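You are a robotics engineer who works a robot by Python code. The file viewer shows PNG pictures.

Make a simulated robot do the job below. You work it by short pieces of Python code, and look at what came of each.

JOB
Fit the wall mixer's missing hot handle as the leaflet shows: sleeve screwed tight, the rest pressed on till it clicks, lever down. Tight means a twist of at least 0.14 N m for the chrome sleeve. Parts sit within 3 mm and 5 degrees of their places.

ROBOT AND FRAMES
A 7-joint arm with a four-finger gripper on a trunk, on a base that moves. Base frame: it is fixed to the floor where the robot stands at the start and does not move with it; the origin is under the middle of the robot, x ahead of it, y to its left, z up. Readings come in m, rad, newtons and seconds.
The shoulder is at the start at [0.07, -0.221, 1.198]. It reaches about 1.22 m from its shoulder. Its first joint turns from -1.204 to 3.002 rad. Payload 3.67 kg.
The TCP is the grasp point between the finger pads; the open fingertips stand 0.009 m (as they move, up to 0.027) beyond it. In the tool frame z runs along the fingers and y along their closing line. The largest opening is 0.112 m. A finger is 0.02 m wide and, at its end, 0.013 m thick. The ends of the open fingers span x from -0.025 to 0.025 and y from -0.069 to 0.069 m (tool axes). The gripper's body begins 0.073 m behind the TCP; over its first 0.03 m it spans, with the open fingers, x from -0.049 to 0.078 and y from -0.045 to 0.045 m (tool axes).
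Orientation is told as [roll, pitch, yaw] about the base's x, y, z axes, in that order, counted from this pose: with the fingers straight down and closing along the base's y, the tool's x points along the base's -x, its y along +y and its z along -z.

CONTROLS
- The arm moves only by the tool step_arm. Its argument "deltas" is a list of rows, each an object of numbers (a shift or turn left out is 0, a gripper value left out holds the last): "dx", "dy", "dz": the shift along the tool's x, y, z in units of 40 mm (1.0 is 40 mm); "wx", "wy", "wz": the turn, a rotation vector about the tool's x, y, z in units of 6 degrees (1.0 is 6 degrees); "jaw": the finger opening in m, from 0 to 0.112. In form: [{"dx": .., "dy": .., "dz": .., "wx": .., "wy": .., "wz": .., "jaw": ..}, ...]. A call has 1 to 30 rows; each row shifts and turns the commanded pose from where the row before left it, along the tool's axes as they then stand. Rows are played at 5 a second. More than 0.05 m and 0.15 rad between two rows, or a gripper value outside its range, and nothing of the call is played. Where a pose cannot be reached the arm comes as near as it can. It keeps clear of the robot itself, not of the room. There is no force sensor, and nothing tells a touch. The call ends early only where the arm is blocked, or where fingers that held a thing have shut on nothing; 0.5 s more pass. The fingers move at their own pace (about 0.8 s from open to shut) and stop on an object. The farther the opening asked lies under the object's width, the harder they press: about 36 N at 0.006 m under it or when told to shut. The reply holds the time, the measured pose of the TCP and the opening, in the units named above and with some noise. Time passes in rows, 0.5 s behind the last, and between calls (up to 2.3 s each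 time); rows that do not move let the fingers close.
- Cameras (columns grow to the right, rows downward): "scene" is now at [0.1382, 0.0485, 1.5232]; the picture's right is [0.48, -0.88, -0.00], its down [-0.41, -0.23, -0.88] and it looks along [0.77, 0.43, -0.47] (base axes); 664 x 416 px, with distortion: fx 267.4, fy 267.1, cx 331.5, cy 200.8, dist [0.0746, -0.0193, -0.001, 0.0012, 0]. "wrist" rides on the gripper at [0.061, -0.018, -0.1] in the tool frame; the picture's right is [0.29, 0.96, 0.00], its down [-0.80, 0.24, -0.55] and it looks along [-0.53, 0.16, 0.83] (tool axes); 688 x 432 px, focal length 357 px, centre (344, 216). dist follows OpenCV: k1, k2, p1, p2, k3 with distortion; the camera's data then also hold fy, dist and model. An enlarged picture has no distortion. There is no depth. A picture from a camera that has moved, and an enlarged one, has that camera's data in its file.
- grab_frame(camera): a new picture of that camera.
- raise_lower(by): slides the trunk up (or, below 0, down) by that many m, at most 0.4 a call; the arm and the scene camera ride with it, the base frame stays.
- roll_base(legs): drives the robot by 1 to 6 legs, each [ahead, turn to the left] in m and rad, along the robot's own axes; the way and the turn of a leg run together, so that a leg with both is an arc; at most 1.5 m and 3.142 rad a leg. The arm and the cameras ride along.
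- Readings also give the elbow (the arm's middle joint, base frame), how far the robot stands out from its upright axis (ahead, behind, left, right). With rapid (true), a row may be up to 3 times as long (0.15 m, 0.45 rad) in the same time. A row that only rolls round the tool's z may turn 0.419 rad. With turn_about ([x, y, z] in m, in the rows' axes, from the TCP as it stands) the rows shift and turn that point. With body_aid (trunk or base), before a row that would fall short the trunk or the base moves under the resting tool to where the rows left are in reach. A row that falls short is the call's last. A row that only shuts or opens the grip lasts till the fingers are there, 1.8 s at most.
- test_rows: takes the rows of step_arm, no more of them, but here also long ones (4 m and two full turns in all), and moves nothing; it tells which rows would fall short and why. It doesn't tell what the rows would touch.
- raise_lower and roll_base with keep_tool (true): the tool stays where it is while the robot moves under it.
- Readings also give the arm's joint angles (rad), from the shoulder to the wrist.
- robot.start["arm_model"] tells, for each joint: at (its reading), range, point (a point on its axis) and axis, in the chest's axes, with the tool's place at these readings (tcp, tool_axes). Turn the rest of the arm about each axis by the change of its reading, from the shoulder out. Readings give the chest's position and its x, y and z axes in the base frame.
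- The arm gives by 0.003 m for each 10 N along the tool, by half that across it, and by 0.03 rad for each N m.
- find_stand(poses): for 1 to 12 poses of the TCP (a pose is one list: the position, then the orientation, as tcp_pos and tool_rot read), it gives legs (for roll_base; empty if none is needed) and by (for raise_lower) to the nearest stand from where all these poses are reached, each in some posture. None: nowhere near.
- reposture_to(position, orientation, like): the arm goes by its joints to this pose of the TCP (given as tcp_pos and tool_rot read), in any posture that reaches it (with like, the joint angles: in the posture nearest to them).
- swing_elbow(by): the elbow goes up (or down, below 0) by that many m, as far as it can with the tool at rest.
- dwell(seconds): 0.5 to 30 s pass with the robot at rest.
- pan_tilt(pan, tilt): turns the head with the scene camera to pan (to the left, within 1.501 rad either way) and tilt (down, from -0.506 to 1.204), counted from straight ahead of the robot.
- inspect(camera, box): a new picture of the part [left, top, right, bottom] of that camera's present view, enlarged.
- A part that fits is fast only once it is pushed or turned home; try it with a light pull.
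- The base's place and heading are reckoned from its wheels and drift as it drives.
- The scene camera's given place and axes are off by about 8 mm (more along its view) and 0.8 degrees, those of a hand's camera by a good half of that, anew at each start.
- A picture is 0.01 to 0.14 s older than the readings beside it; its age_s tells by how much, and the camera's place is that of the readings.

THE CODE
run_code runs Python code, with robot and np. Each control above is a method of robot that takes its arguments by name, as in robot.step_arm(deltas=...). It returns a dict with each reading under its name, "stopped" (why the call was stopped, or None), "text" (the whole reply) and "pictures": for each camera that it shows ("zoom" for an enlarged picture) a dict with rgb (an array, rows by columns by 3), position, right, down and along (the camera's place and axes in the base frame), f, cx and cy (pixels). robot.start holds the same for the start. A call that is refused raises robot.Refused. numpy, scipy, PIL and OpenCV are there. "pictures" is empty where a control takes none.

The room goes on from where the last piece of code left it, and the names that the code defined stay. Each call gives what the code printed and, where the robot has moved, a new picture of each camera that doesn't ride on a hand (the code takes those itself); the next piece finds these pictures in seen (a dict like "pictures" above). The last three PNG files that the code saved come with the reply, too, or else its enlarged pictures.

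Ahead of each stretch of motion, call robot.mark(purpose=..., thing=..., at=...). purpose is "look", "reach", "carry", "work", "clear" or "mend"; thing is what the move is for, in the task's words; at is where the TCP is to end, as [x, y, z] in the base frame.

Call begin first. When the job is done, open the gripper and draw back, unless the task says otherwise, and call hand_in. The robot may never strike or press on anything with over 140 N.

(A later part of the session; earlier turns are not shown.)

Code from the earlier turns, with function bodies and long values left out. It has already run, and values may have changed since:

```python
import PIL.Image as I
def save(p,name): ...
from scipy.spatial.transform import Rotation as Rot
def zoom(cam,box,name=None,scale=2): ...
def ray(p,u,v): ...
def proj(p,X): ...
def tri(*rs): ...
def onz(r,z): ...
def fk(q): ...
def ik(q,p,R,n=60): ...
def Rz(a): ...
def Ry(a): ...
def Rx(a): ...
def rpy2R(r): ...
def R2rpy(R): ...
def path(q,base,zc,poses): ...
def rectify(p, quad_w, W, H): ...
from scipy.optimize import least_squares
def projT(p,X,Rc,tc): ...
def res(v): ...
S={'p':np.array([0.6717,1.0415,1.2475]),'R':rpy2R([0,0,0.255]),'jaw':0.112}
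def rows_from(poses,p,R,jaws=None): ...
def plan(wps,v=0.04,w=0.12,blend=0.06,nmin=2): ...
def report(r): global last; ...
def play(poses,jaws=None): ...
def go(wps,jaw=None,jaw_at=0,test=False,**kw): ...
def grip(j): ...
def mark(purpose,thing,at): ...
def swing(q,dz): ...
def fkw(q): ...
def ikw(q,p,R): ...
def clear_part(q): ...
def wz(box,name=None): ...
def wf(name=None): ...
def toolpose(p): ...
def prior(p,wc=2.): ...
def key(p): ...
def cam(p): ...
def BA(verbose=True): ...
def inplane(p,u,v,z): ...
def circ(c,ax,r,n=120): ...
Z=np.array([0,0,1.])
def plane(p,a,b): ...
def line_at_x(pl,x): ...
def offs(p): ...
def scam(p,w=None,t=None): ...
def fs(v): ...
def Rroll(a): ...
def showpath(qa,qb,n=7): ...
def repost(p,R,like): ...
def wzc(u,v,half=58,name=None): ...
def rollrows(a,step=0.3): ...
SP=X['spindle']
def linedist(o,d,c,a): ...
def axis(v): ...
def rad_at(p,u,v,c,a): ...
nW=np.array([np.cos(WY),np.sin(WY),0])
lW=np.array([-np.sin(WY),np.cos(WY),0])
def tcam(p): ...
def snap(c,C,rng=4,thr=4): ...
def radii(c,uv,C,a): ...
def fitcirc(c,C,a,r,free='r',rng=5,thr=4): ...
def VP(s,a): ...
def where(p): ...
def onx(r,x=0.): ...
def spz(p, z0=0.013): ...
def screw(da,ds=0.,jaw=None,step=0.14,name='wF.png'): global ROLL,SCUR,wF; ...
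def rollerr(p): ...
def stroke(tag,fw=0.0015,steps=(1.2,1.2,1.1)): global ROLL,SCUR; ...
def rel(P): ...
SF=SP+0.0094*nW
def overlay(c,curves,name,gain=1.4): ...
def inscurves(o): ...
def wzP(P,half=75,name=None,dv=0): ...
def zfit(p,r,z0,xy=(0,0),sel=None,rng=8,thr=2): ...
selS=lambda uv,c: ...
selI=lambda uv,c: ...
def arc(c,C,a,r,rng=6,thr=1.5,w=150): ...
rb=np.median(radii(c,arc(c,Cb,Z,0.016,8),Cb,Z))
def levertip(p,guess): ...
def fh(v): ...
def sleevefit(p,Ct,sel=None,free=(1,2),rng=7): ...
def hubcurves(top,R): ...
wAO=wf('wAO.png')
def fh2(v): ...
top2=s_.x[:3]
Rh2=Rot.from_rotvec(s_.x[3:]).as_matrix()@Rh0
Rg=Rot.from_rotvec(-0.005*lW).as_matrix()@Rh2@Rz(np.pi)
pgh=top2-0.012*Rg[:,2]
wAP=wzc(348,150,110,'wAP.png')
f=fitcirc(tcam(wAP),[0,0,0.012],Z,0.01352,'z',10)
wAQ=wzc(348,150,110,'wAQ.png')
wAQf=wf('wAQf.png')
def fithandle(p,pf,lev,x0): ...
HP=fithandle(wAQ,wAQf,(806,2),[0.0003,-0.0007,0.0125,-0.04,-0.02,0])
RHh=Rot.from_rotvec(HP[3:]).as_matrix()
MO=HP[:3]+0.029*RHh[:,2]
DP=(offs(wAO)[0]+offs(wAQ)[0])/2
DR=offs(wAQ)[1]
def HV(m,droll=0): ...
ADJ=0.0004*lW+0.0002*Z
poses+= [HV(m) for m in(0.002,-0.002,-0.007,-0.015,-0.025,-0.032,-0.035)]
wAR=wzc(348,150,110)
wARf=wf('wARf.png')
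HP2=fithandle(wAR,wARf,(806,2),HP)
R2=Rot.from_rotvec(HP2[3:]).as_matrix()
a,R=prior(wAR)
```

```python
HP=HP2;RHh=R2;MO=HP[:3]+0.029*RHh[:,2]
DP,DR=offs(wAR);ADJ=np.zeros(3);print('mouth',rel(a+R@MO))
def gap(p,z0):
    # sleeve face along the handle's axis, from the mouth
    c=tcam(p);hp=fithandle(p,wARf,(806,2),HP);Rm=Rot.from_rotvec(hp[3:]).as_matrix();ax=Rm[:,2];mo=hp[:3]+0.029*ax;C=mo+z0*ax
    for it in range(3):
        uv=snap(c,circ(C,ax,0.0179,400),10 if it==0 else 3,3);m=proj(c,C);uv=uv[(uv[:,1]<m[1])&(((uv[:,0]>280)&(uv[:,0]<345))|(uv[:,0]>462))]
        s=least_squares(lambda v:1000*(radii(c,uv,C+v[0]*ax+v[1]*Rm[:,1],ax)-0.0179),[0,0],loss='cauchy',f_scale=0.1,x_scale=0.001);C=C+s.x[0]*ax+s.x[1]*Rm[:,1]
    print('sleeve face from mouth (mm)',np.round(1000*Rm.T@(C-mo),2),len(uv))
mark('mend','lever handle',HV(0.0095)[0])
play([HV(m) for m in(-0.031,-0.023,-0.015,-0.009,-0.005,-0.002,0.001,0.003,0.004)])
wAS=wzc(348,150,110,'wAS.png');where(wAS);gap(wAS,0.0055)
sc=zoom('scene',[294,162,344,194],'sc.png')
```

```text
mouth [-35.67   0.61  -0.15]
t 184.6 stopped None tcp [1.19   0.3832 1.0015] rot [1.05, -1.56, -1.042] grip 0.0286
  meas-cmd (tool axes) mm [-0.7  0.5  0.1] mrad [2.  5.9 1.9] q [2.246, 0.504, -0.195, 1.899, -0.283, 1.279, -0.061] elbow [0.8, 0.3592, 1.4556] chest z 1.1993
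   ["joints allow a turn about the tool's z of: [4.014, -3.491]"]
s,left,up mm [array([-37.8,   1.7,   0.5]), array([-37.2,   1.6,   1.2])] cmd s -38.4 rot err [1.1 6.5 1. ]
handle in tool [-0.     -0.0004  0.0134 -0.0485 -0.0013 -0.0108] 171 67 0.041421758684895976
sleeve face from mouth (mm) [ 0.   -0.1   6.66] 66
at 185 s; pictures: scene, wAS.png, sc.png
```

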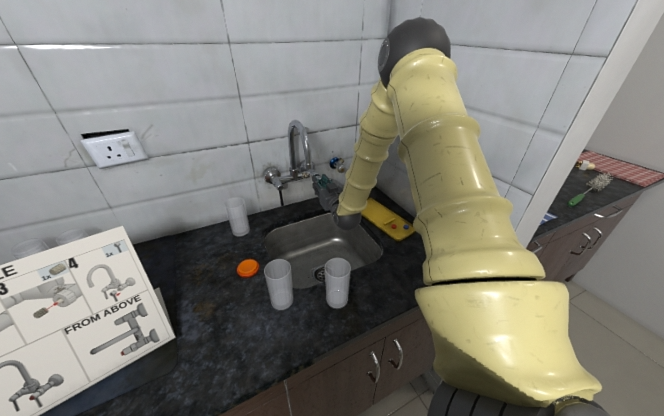

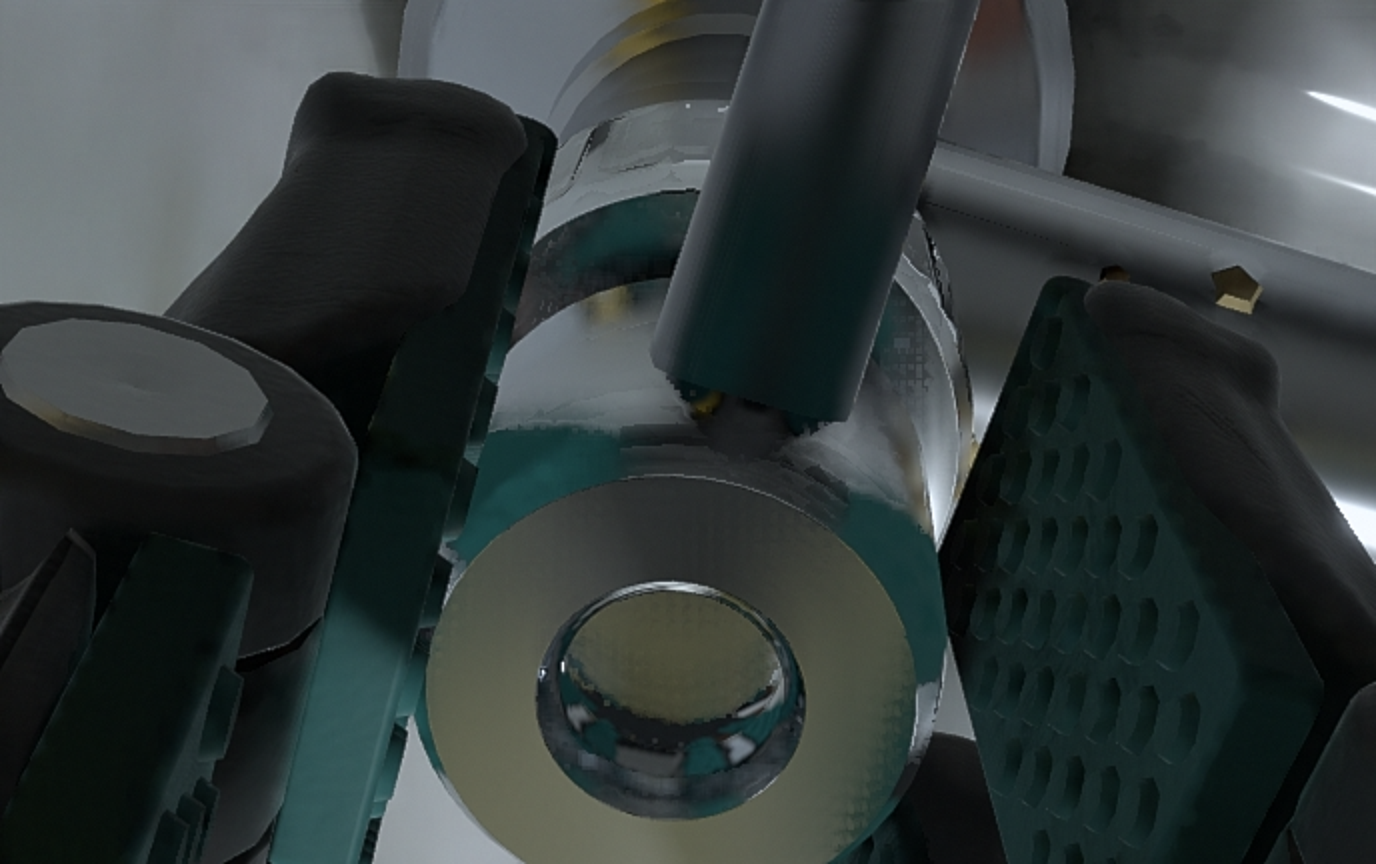

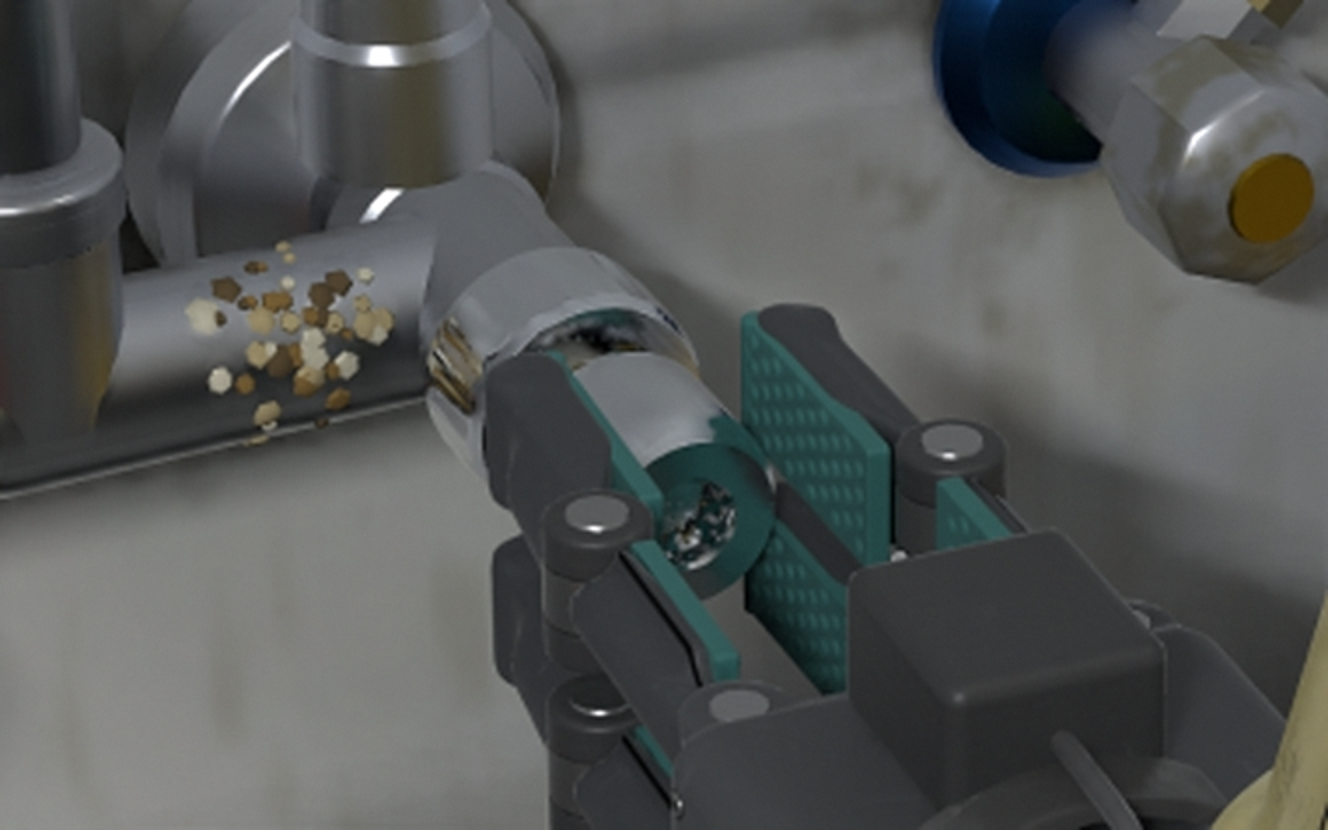

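```python
print(S)
p=wzc(348,150,110,'x.png');where(p)
zoom('scene',[294,162,344,194],'sc.png')
wf('w.png')
```

```text
{'p': array([1.1899, 0.3827, 1.0008]), 'R': array([[ 0.0004, -0.0099,  1.    ],
       [ 0.0075,  0.9999,  0.0099],
       [-1.    ,  0.0075,  0.0005]]), 'jaw': 0.112}
s,left,up mm [array([-37.8,   1.7,   0.5]), array([-37.2,   1.6,   1.2])] cmd s -38.4 rot err [1.1 6.5 1. ]
at 185 s; pictures: x.png, sc.png, w.png
```

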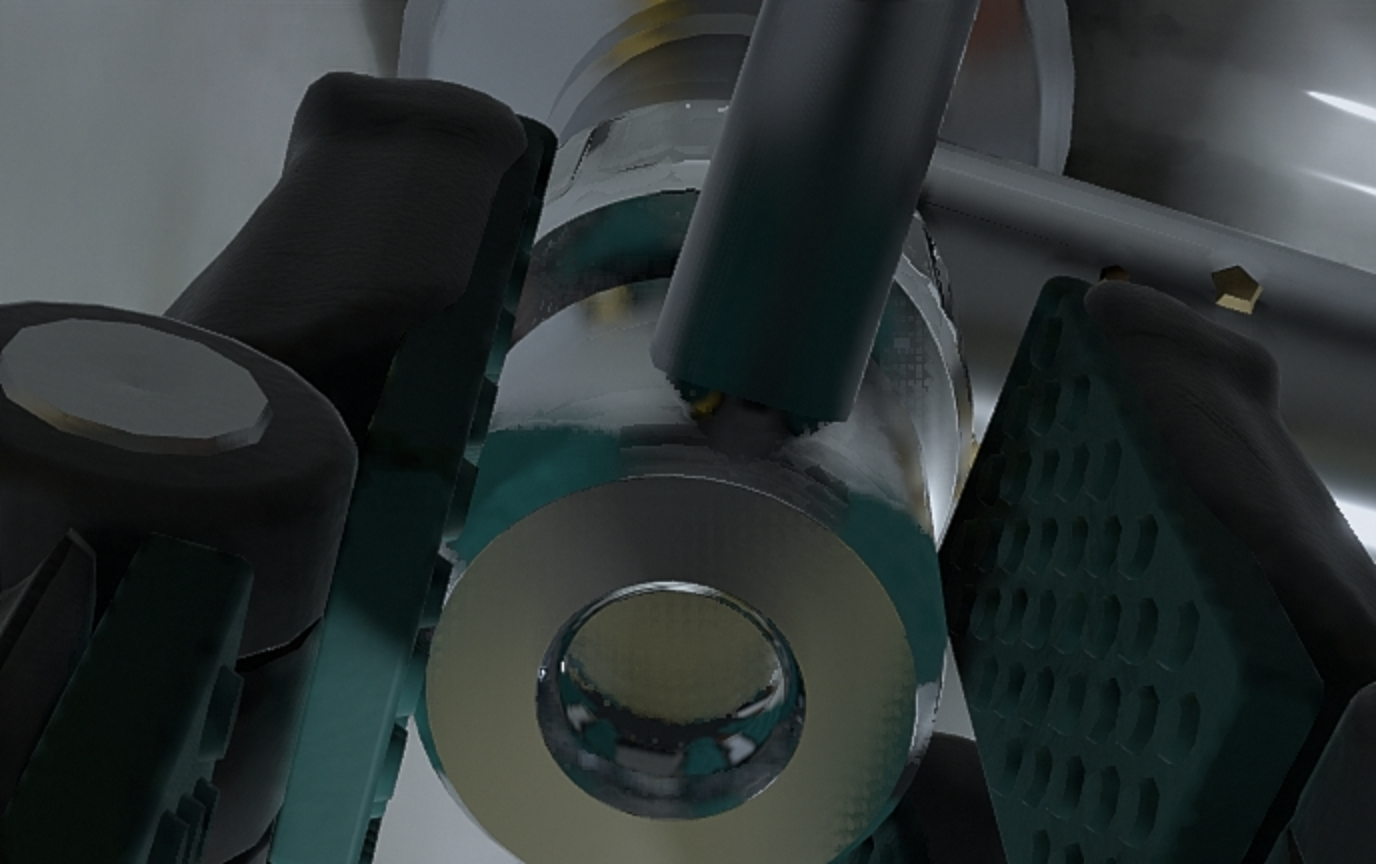

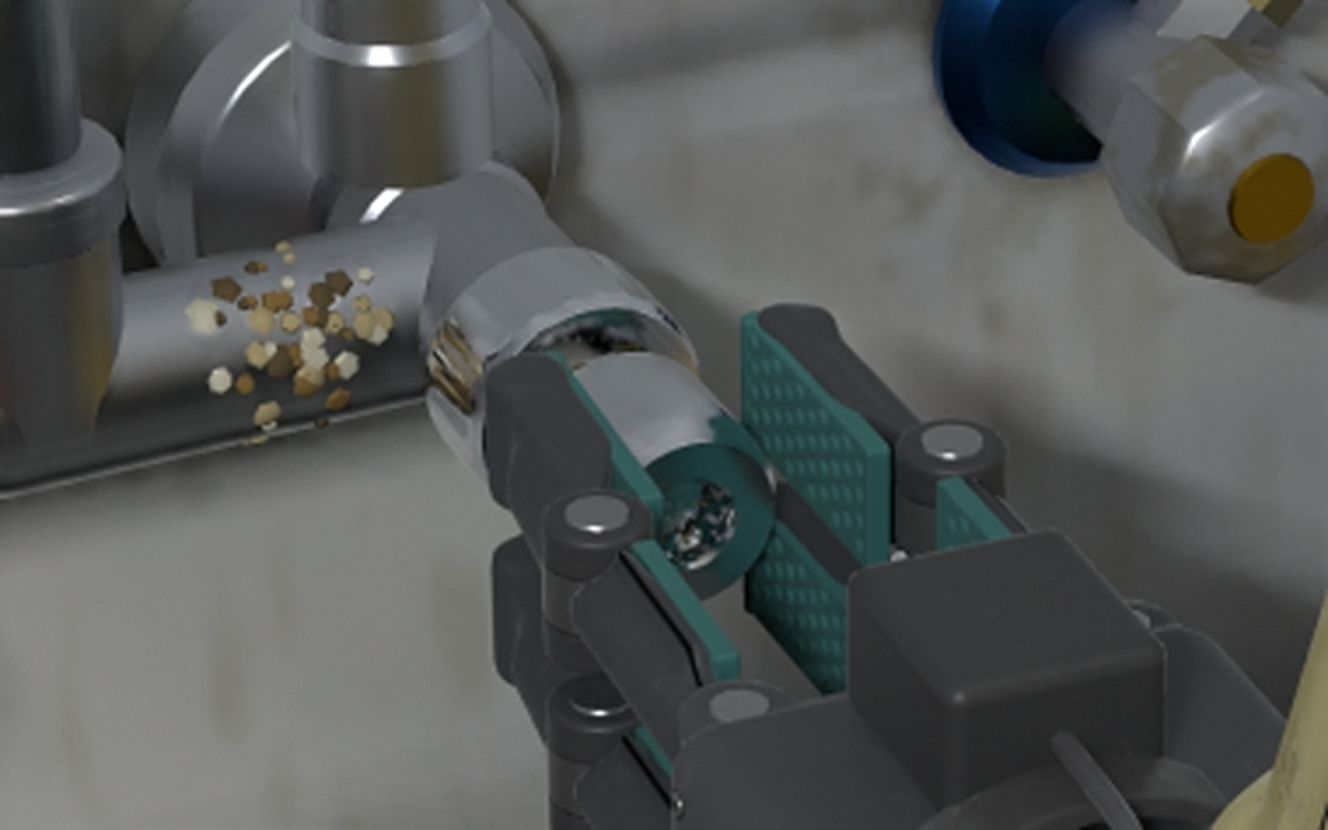

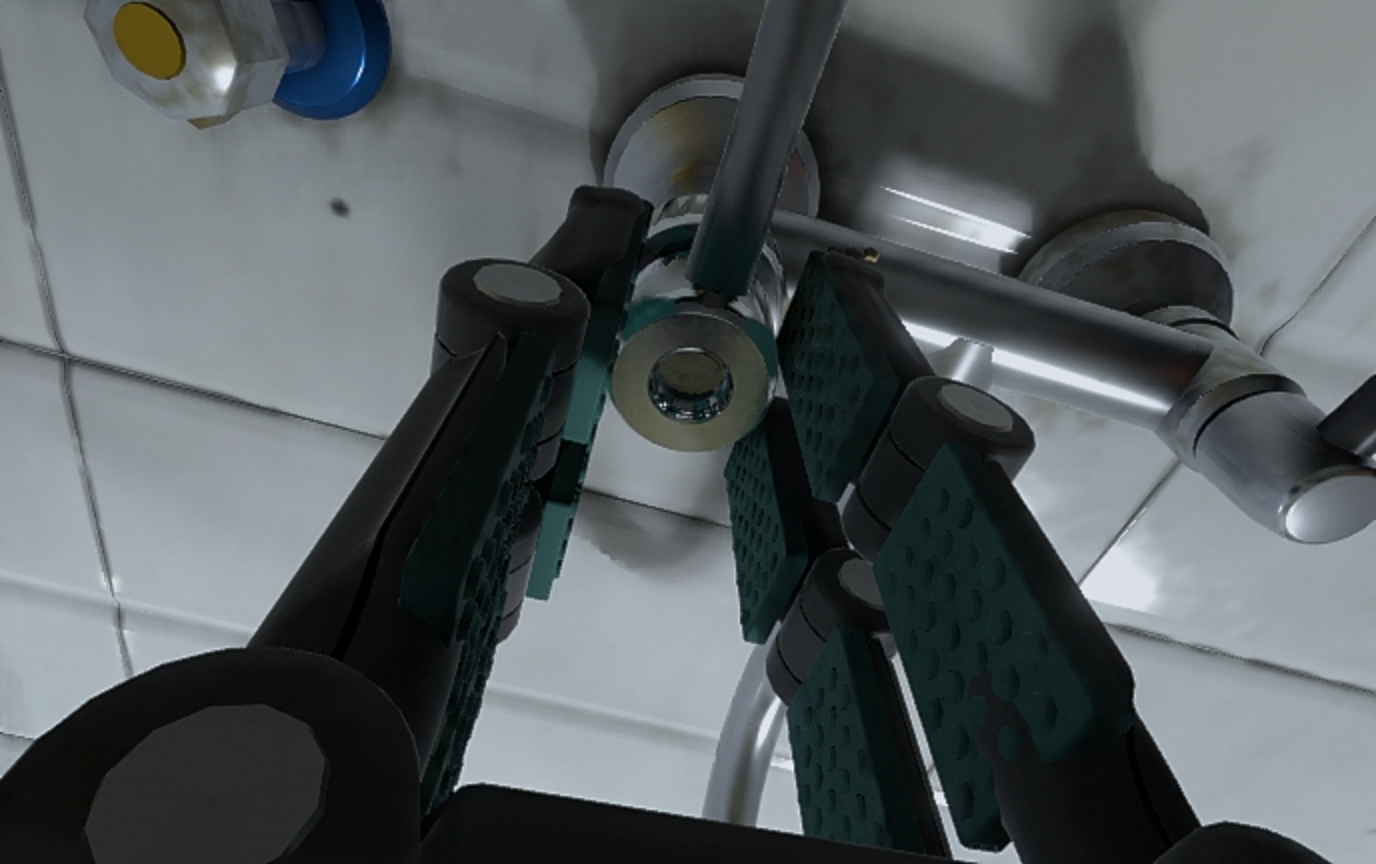

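```python
mark('work','lever handle',HV(0.0095)[0])
go([HV(0.0175)],v=0.002)
p=wzc(348,150,110,'x.png');where(p);gap(p,0.001)
pP1=p
zoom('scene',[294,162,344,194],'sc.png')
```

```text
t 186.6 stopped None tcp [1.1946 0.3835 1.0013] rot [1.181, -1.562, -1.169] grip 0.0286
  meas-cmd (tool axes) mm [-0.5  0.  -8.8] mrad [-2.   3.9  0.7] q [2.238, 0.503, -0.19, 1.881, -0.284, 1.269, -0.056] elbow [0.8008, 0.3595, 1.4469] chest z 1.1976
   ["joints allow a turn about the tool's z of: [4.014, -3.491]"]
s,left,up mm [array([-33.2,   1.7,   0.3]), array([-33. ,   2.7,   0.1])] cmd s -24.9 rot err [-2.7  3.9  0.8]
handle in tool [-0.     -0.0004  0.0134 -0.044  -0.0043 -0.0102] 171 68 0.03250846222022097
sleeve face from mouth (mm) [-0.    0.03  2.33] 63
at 187 s; pictures: scene, x.png, sc.png
```

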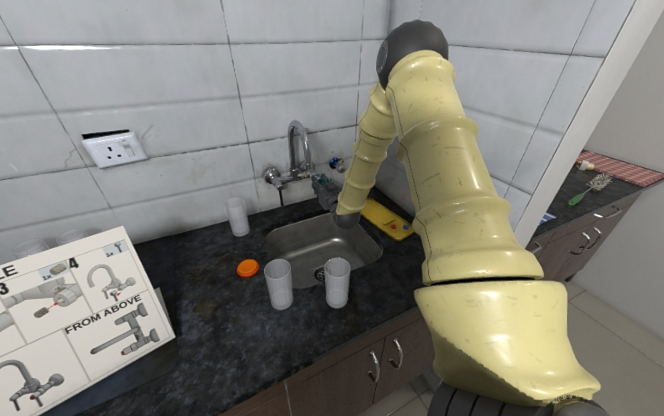

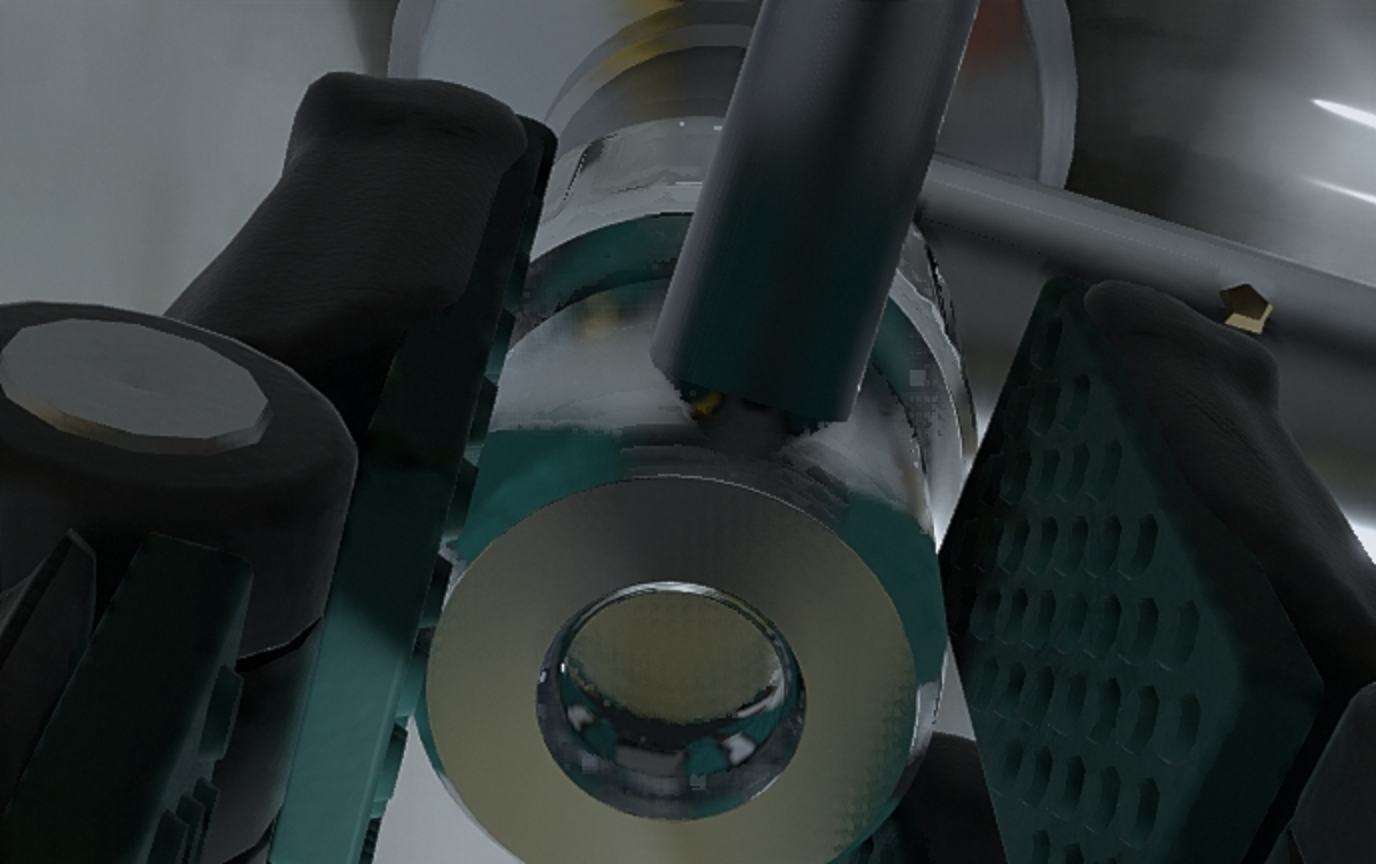

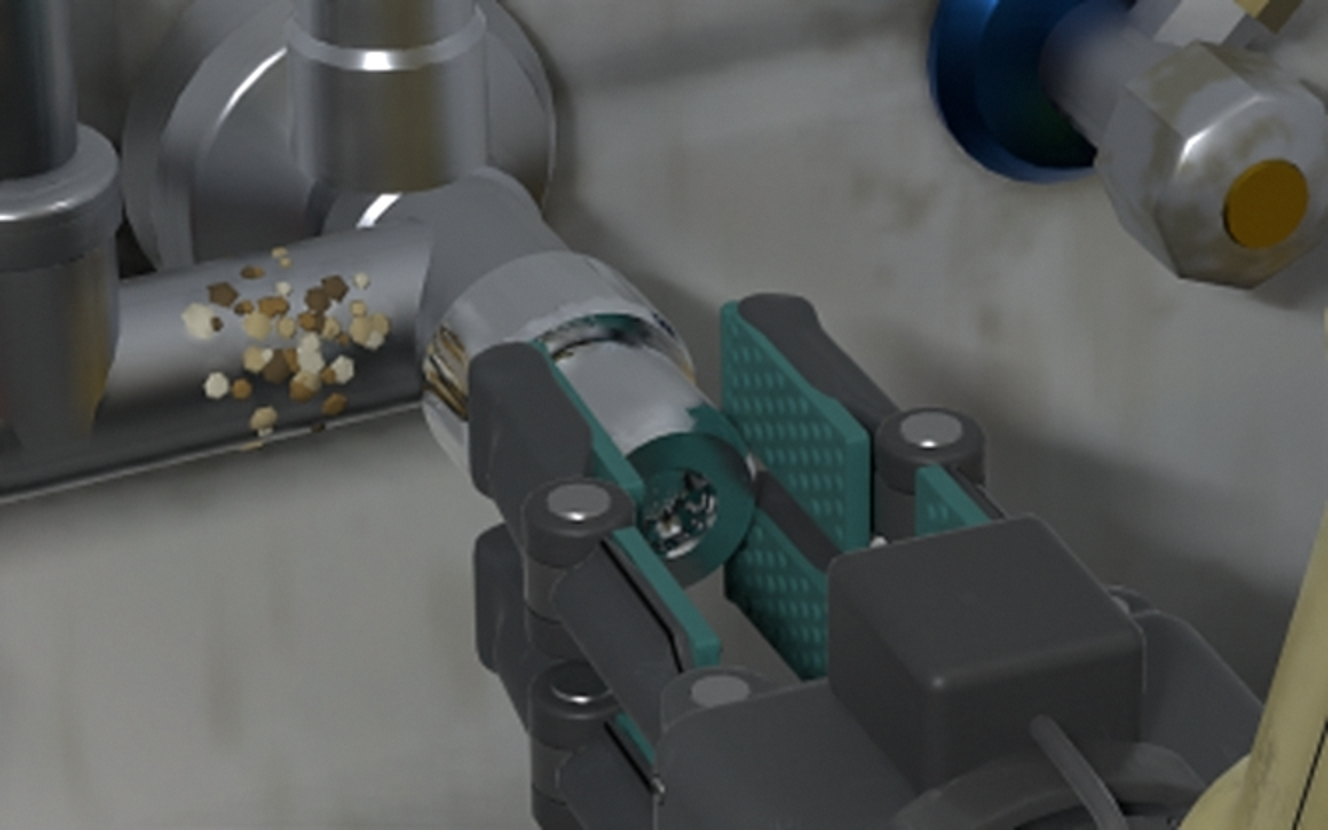

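```python
print(rb,MO,HP,DP,ADJ)
ps=zoom('scene',[304,168,330,186],'sc.png')
print(ps['rgb'].shape)
p2=wzc(380,130,58,'x.png')
```

```text
0.01512872192584119 [-0.      0.0011  0.0424] [-0.     -0.0004  0.0134 -0.0525 -0.0007 -0.0115] [-0.0004 -0.0001  0.0002] [0. 0. 0.]
(415, 664, 3)
at 187 s; pictures: sc.png, x.png
```

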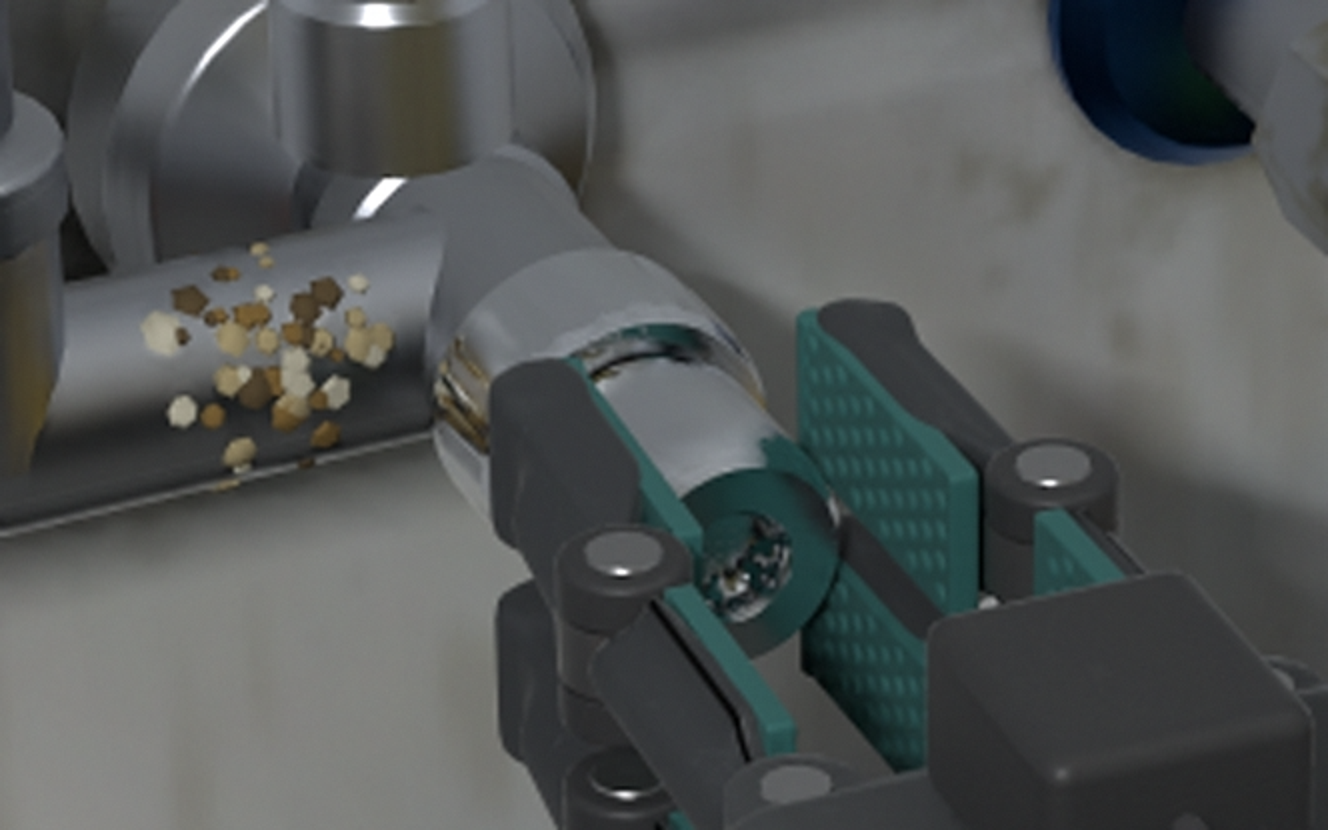

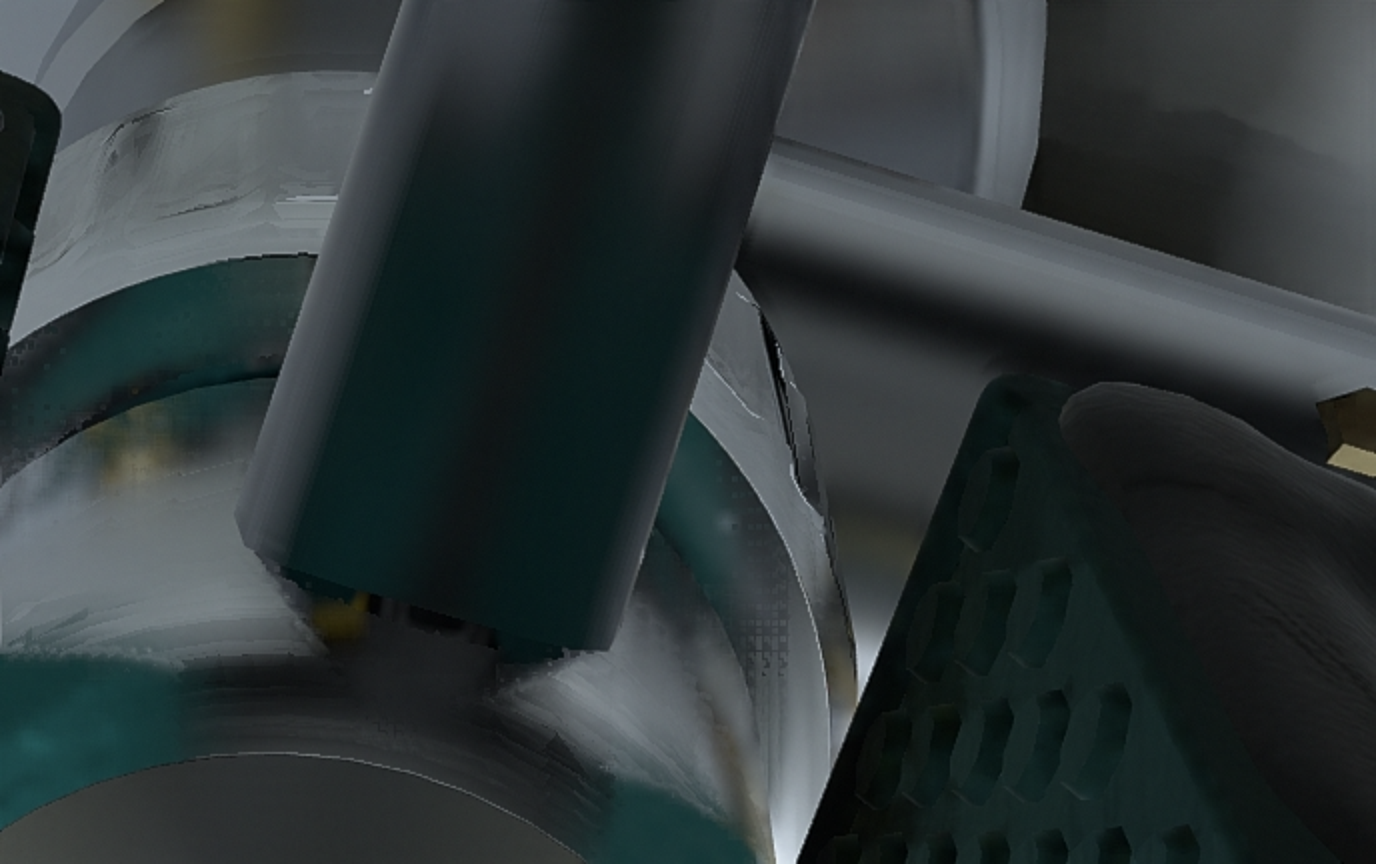

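```python
import os
print(sorted([(round(os.path.getmtime(f))%100000,f) for f in os.listdir('.') if f.endswith('.png')]))
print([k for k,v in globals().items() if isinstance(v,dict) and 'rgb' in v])
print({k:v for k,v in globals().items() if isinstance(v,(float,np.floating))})
pl1=zoom('scene',[80,295,180,360],'l1.png')
pl2=zoom('scene',[0,265,100,335],'l2.png')
pl3=zoom('scene',[250,155,330,200],'l3.png')
```

```text
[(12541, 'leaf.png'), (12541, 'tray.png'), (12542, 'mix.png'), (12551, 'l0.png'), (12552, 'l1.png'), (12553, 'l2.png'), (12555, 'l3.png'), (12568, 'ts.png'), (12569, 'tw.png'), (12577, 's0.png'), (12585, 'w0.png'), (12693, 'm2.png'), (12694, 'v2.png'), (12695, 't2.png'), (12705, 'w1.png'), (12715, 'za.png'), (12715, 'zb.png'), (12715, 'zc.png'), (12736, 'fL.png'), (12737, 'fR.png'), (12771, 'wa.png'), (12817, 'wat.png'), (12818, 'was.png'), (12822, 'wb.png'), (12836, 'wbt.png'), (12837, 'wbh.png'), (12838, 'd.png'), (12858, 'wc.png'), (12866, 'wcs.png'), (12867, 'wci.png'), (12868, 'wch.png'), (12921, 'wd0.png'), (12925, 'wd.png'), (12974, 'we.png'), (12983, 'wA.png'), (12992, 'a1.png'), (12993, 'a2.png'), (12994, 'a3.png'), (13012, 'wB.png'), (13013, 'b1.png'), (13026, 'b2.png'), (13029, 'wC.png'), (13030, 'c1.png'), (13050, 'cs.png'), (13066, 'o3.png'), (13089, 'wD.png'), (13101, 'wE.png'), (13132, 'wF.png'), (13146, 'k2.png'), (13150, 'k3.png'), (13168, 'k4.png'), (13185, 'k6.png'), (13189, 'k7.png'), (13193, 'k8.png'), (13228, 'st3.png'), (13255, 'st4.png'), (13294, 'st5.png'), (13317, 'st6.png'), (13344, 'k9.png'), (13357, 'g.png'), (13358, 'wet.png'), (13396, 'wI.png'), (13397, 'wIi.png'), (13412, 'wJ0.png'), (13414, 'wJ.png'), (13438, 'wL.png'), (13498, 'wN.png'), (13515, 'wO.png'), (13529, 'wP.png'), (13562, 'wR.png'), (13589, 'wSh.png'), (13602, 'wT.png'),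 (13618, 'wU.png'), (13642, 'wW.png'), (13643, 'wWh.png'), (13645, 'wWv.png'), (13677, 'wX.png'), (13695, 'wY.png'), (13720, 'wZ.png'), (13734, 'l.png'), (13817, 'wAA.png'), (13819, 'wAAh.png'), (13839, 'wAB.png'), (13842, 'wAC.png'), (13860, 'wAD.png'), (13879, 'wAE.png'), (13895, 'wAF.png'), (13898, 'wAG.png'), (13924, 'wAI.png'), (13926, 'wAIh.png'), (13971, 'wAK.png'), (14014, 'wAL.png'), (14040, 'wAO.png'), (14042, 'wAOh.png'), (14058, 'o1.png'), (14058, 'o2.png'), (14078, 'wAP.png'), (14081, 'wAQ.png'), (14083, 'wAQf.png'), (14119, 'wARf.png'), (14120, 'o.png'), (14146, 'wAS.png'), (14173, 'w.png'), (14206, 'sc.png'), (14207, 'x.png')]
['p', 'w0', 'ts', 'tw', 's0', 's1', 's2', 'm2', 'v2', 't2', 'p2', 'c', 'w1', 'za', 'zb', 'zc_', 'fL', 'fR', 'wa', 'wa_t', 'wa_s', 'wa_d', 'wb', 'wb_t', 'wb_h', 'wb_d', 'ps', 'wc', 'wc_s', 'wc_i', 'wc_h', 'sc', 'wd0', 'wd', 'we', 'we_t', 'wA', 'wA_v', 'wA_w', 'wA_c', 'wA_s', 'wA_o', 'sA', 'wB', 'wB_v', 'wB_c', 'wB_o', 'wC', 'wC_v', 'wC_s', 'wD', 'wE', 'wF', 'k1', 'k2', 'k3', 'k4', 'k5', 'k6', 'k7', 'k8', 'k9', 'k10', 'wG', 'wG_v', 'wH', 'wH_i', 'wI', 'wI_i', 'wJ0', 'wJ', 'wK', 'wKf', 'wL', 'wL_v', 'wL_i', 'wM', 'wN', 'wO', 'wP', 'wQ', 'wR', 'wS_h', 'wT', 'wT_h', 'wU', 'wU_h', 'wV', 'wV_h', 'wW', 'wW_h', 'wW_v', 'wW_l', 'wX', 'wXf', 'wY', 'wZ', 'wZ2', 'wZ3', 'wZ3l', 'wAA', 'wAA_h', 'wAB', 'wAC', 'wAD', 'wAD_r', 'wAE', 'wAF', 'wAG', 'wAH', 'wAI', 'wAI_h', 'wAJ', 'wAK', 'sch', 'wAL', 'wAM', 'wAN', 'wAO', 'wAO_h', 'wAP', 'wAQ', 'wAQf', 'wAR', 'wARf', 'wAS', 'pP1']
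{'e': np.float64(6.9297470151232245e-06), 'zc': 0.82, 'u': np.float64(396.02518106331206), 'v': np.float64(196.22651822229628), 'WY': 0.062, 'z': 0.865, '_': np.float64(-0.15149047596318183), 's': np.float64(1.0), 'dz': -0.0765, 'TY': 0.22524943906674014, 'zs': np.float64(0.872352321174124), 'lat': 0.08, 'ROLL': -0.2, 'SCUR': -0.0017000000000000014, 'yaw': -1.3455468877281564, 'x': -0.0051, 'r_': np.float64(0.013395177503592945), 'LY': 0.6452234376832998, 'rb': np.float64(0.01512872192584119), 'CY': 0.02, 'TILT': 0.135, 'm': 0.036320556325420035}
at 187 s; pictures: l1.png, l2.png, l3.png
```

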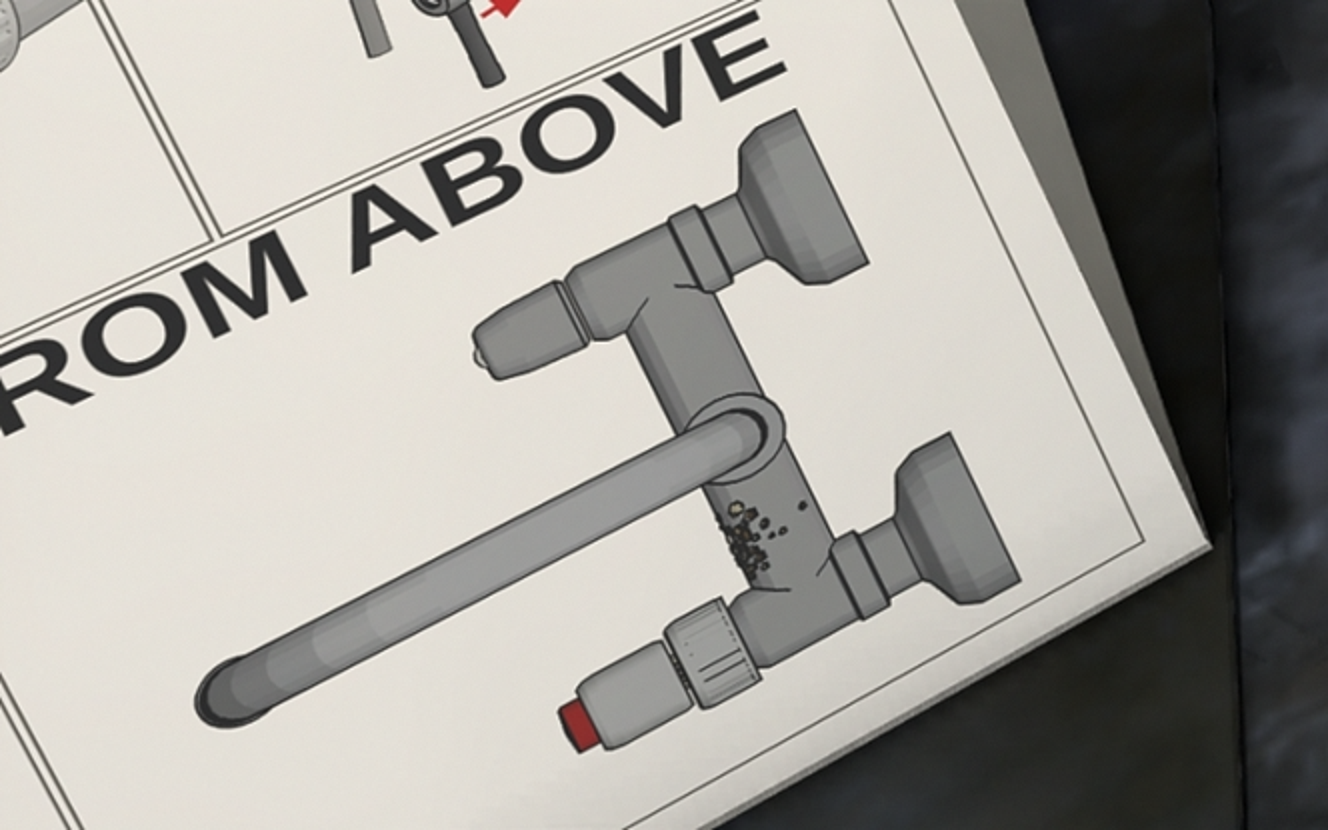

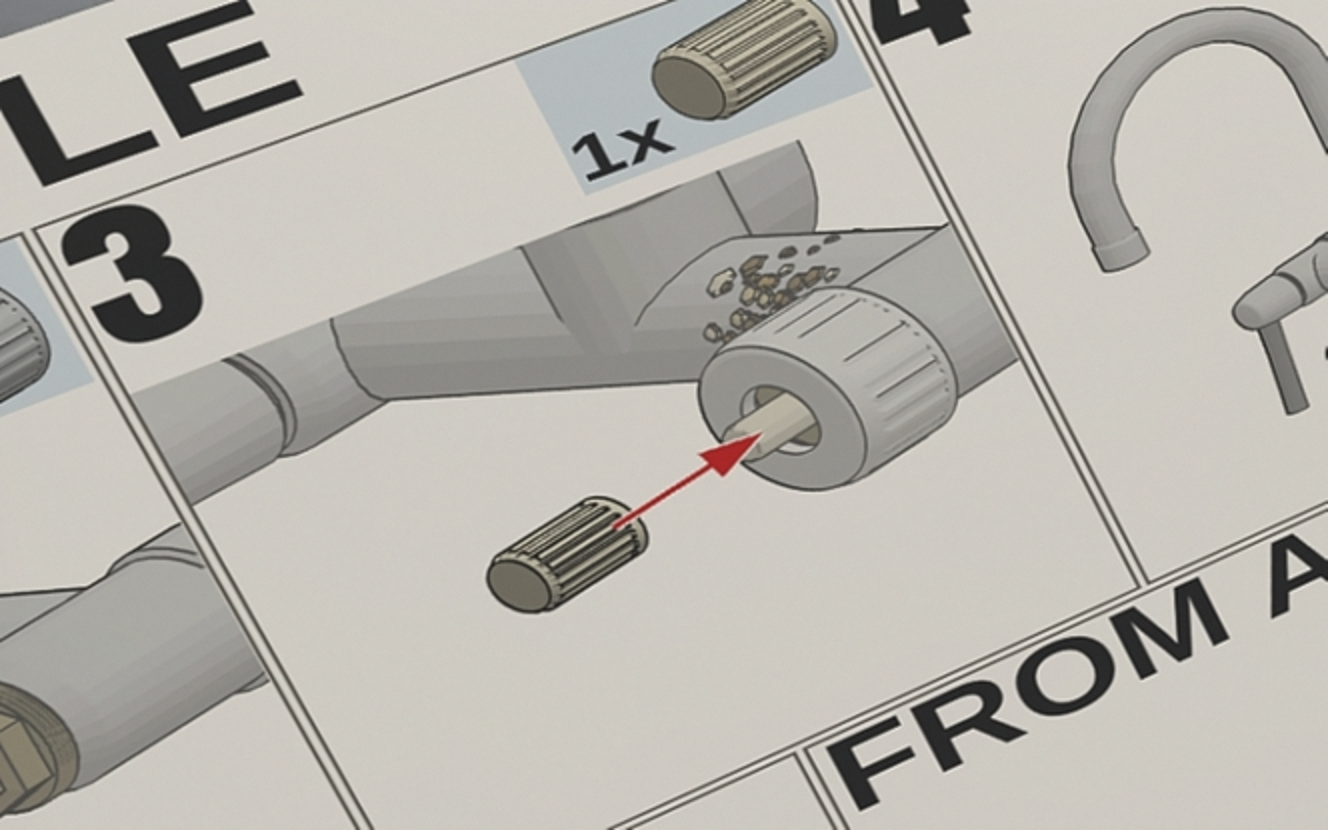

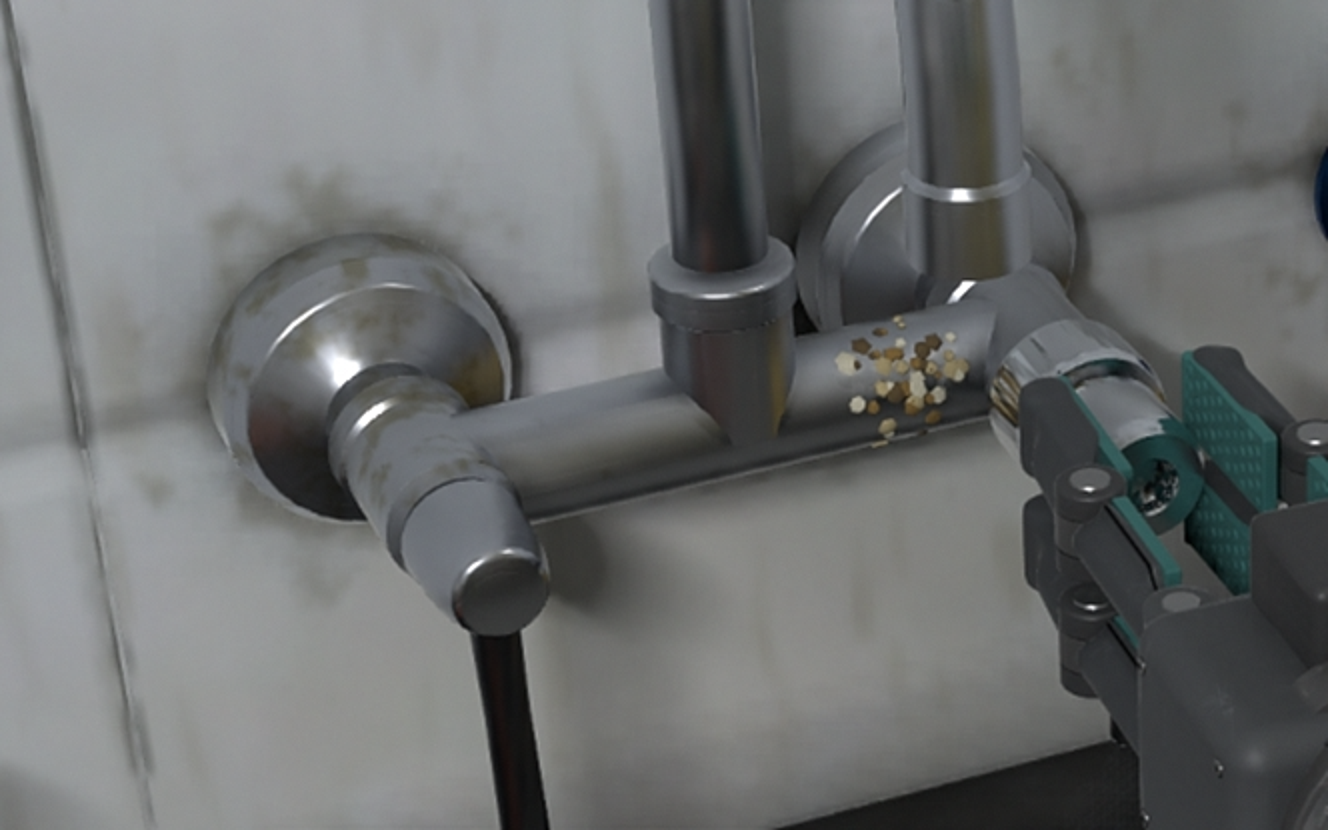

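```python
pl1=zoom('scene',[118,340,142,356],'l1.png')
im=pl1['rgb'];print(im.shape,pl1['f'])
I.fromarray(im[100:320,160:500]).resize((1360,880),I.BICUBIC).save('l2.png')
```

```text
(415, 664, 3) 4229.3
at 187 s; pictures: l1.png, l2.png
```

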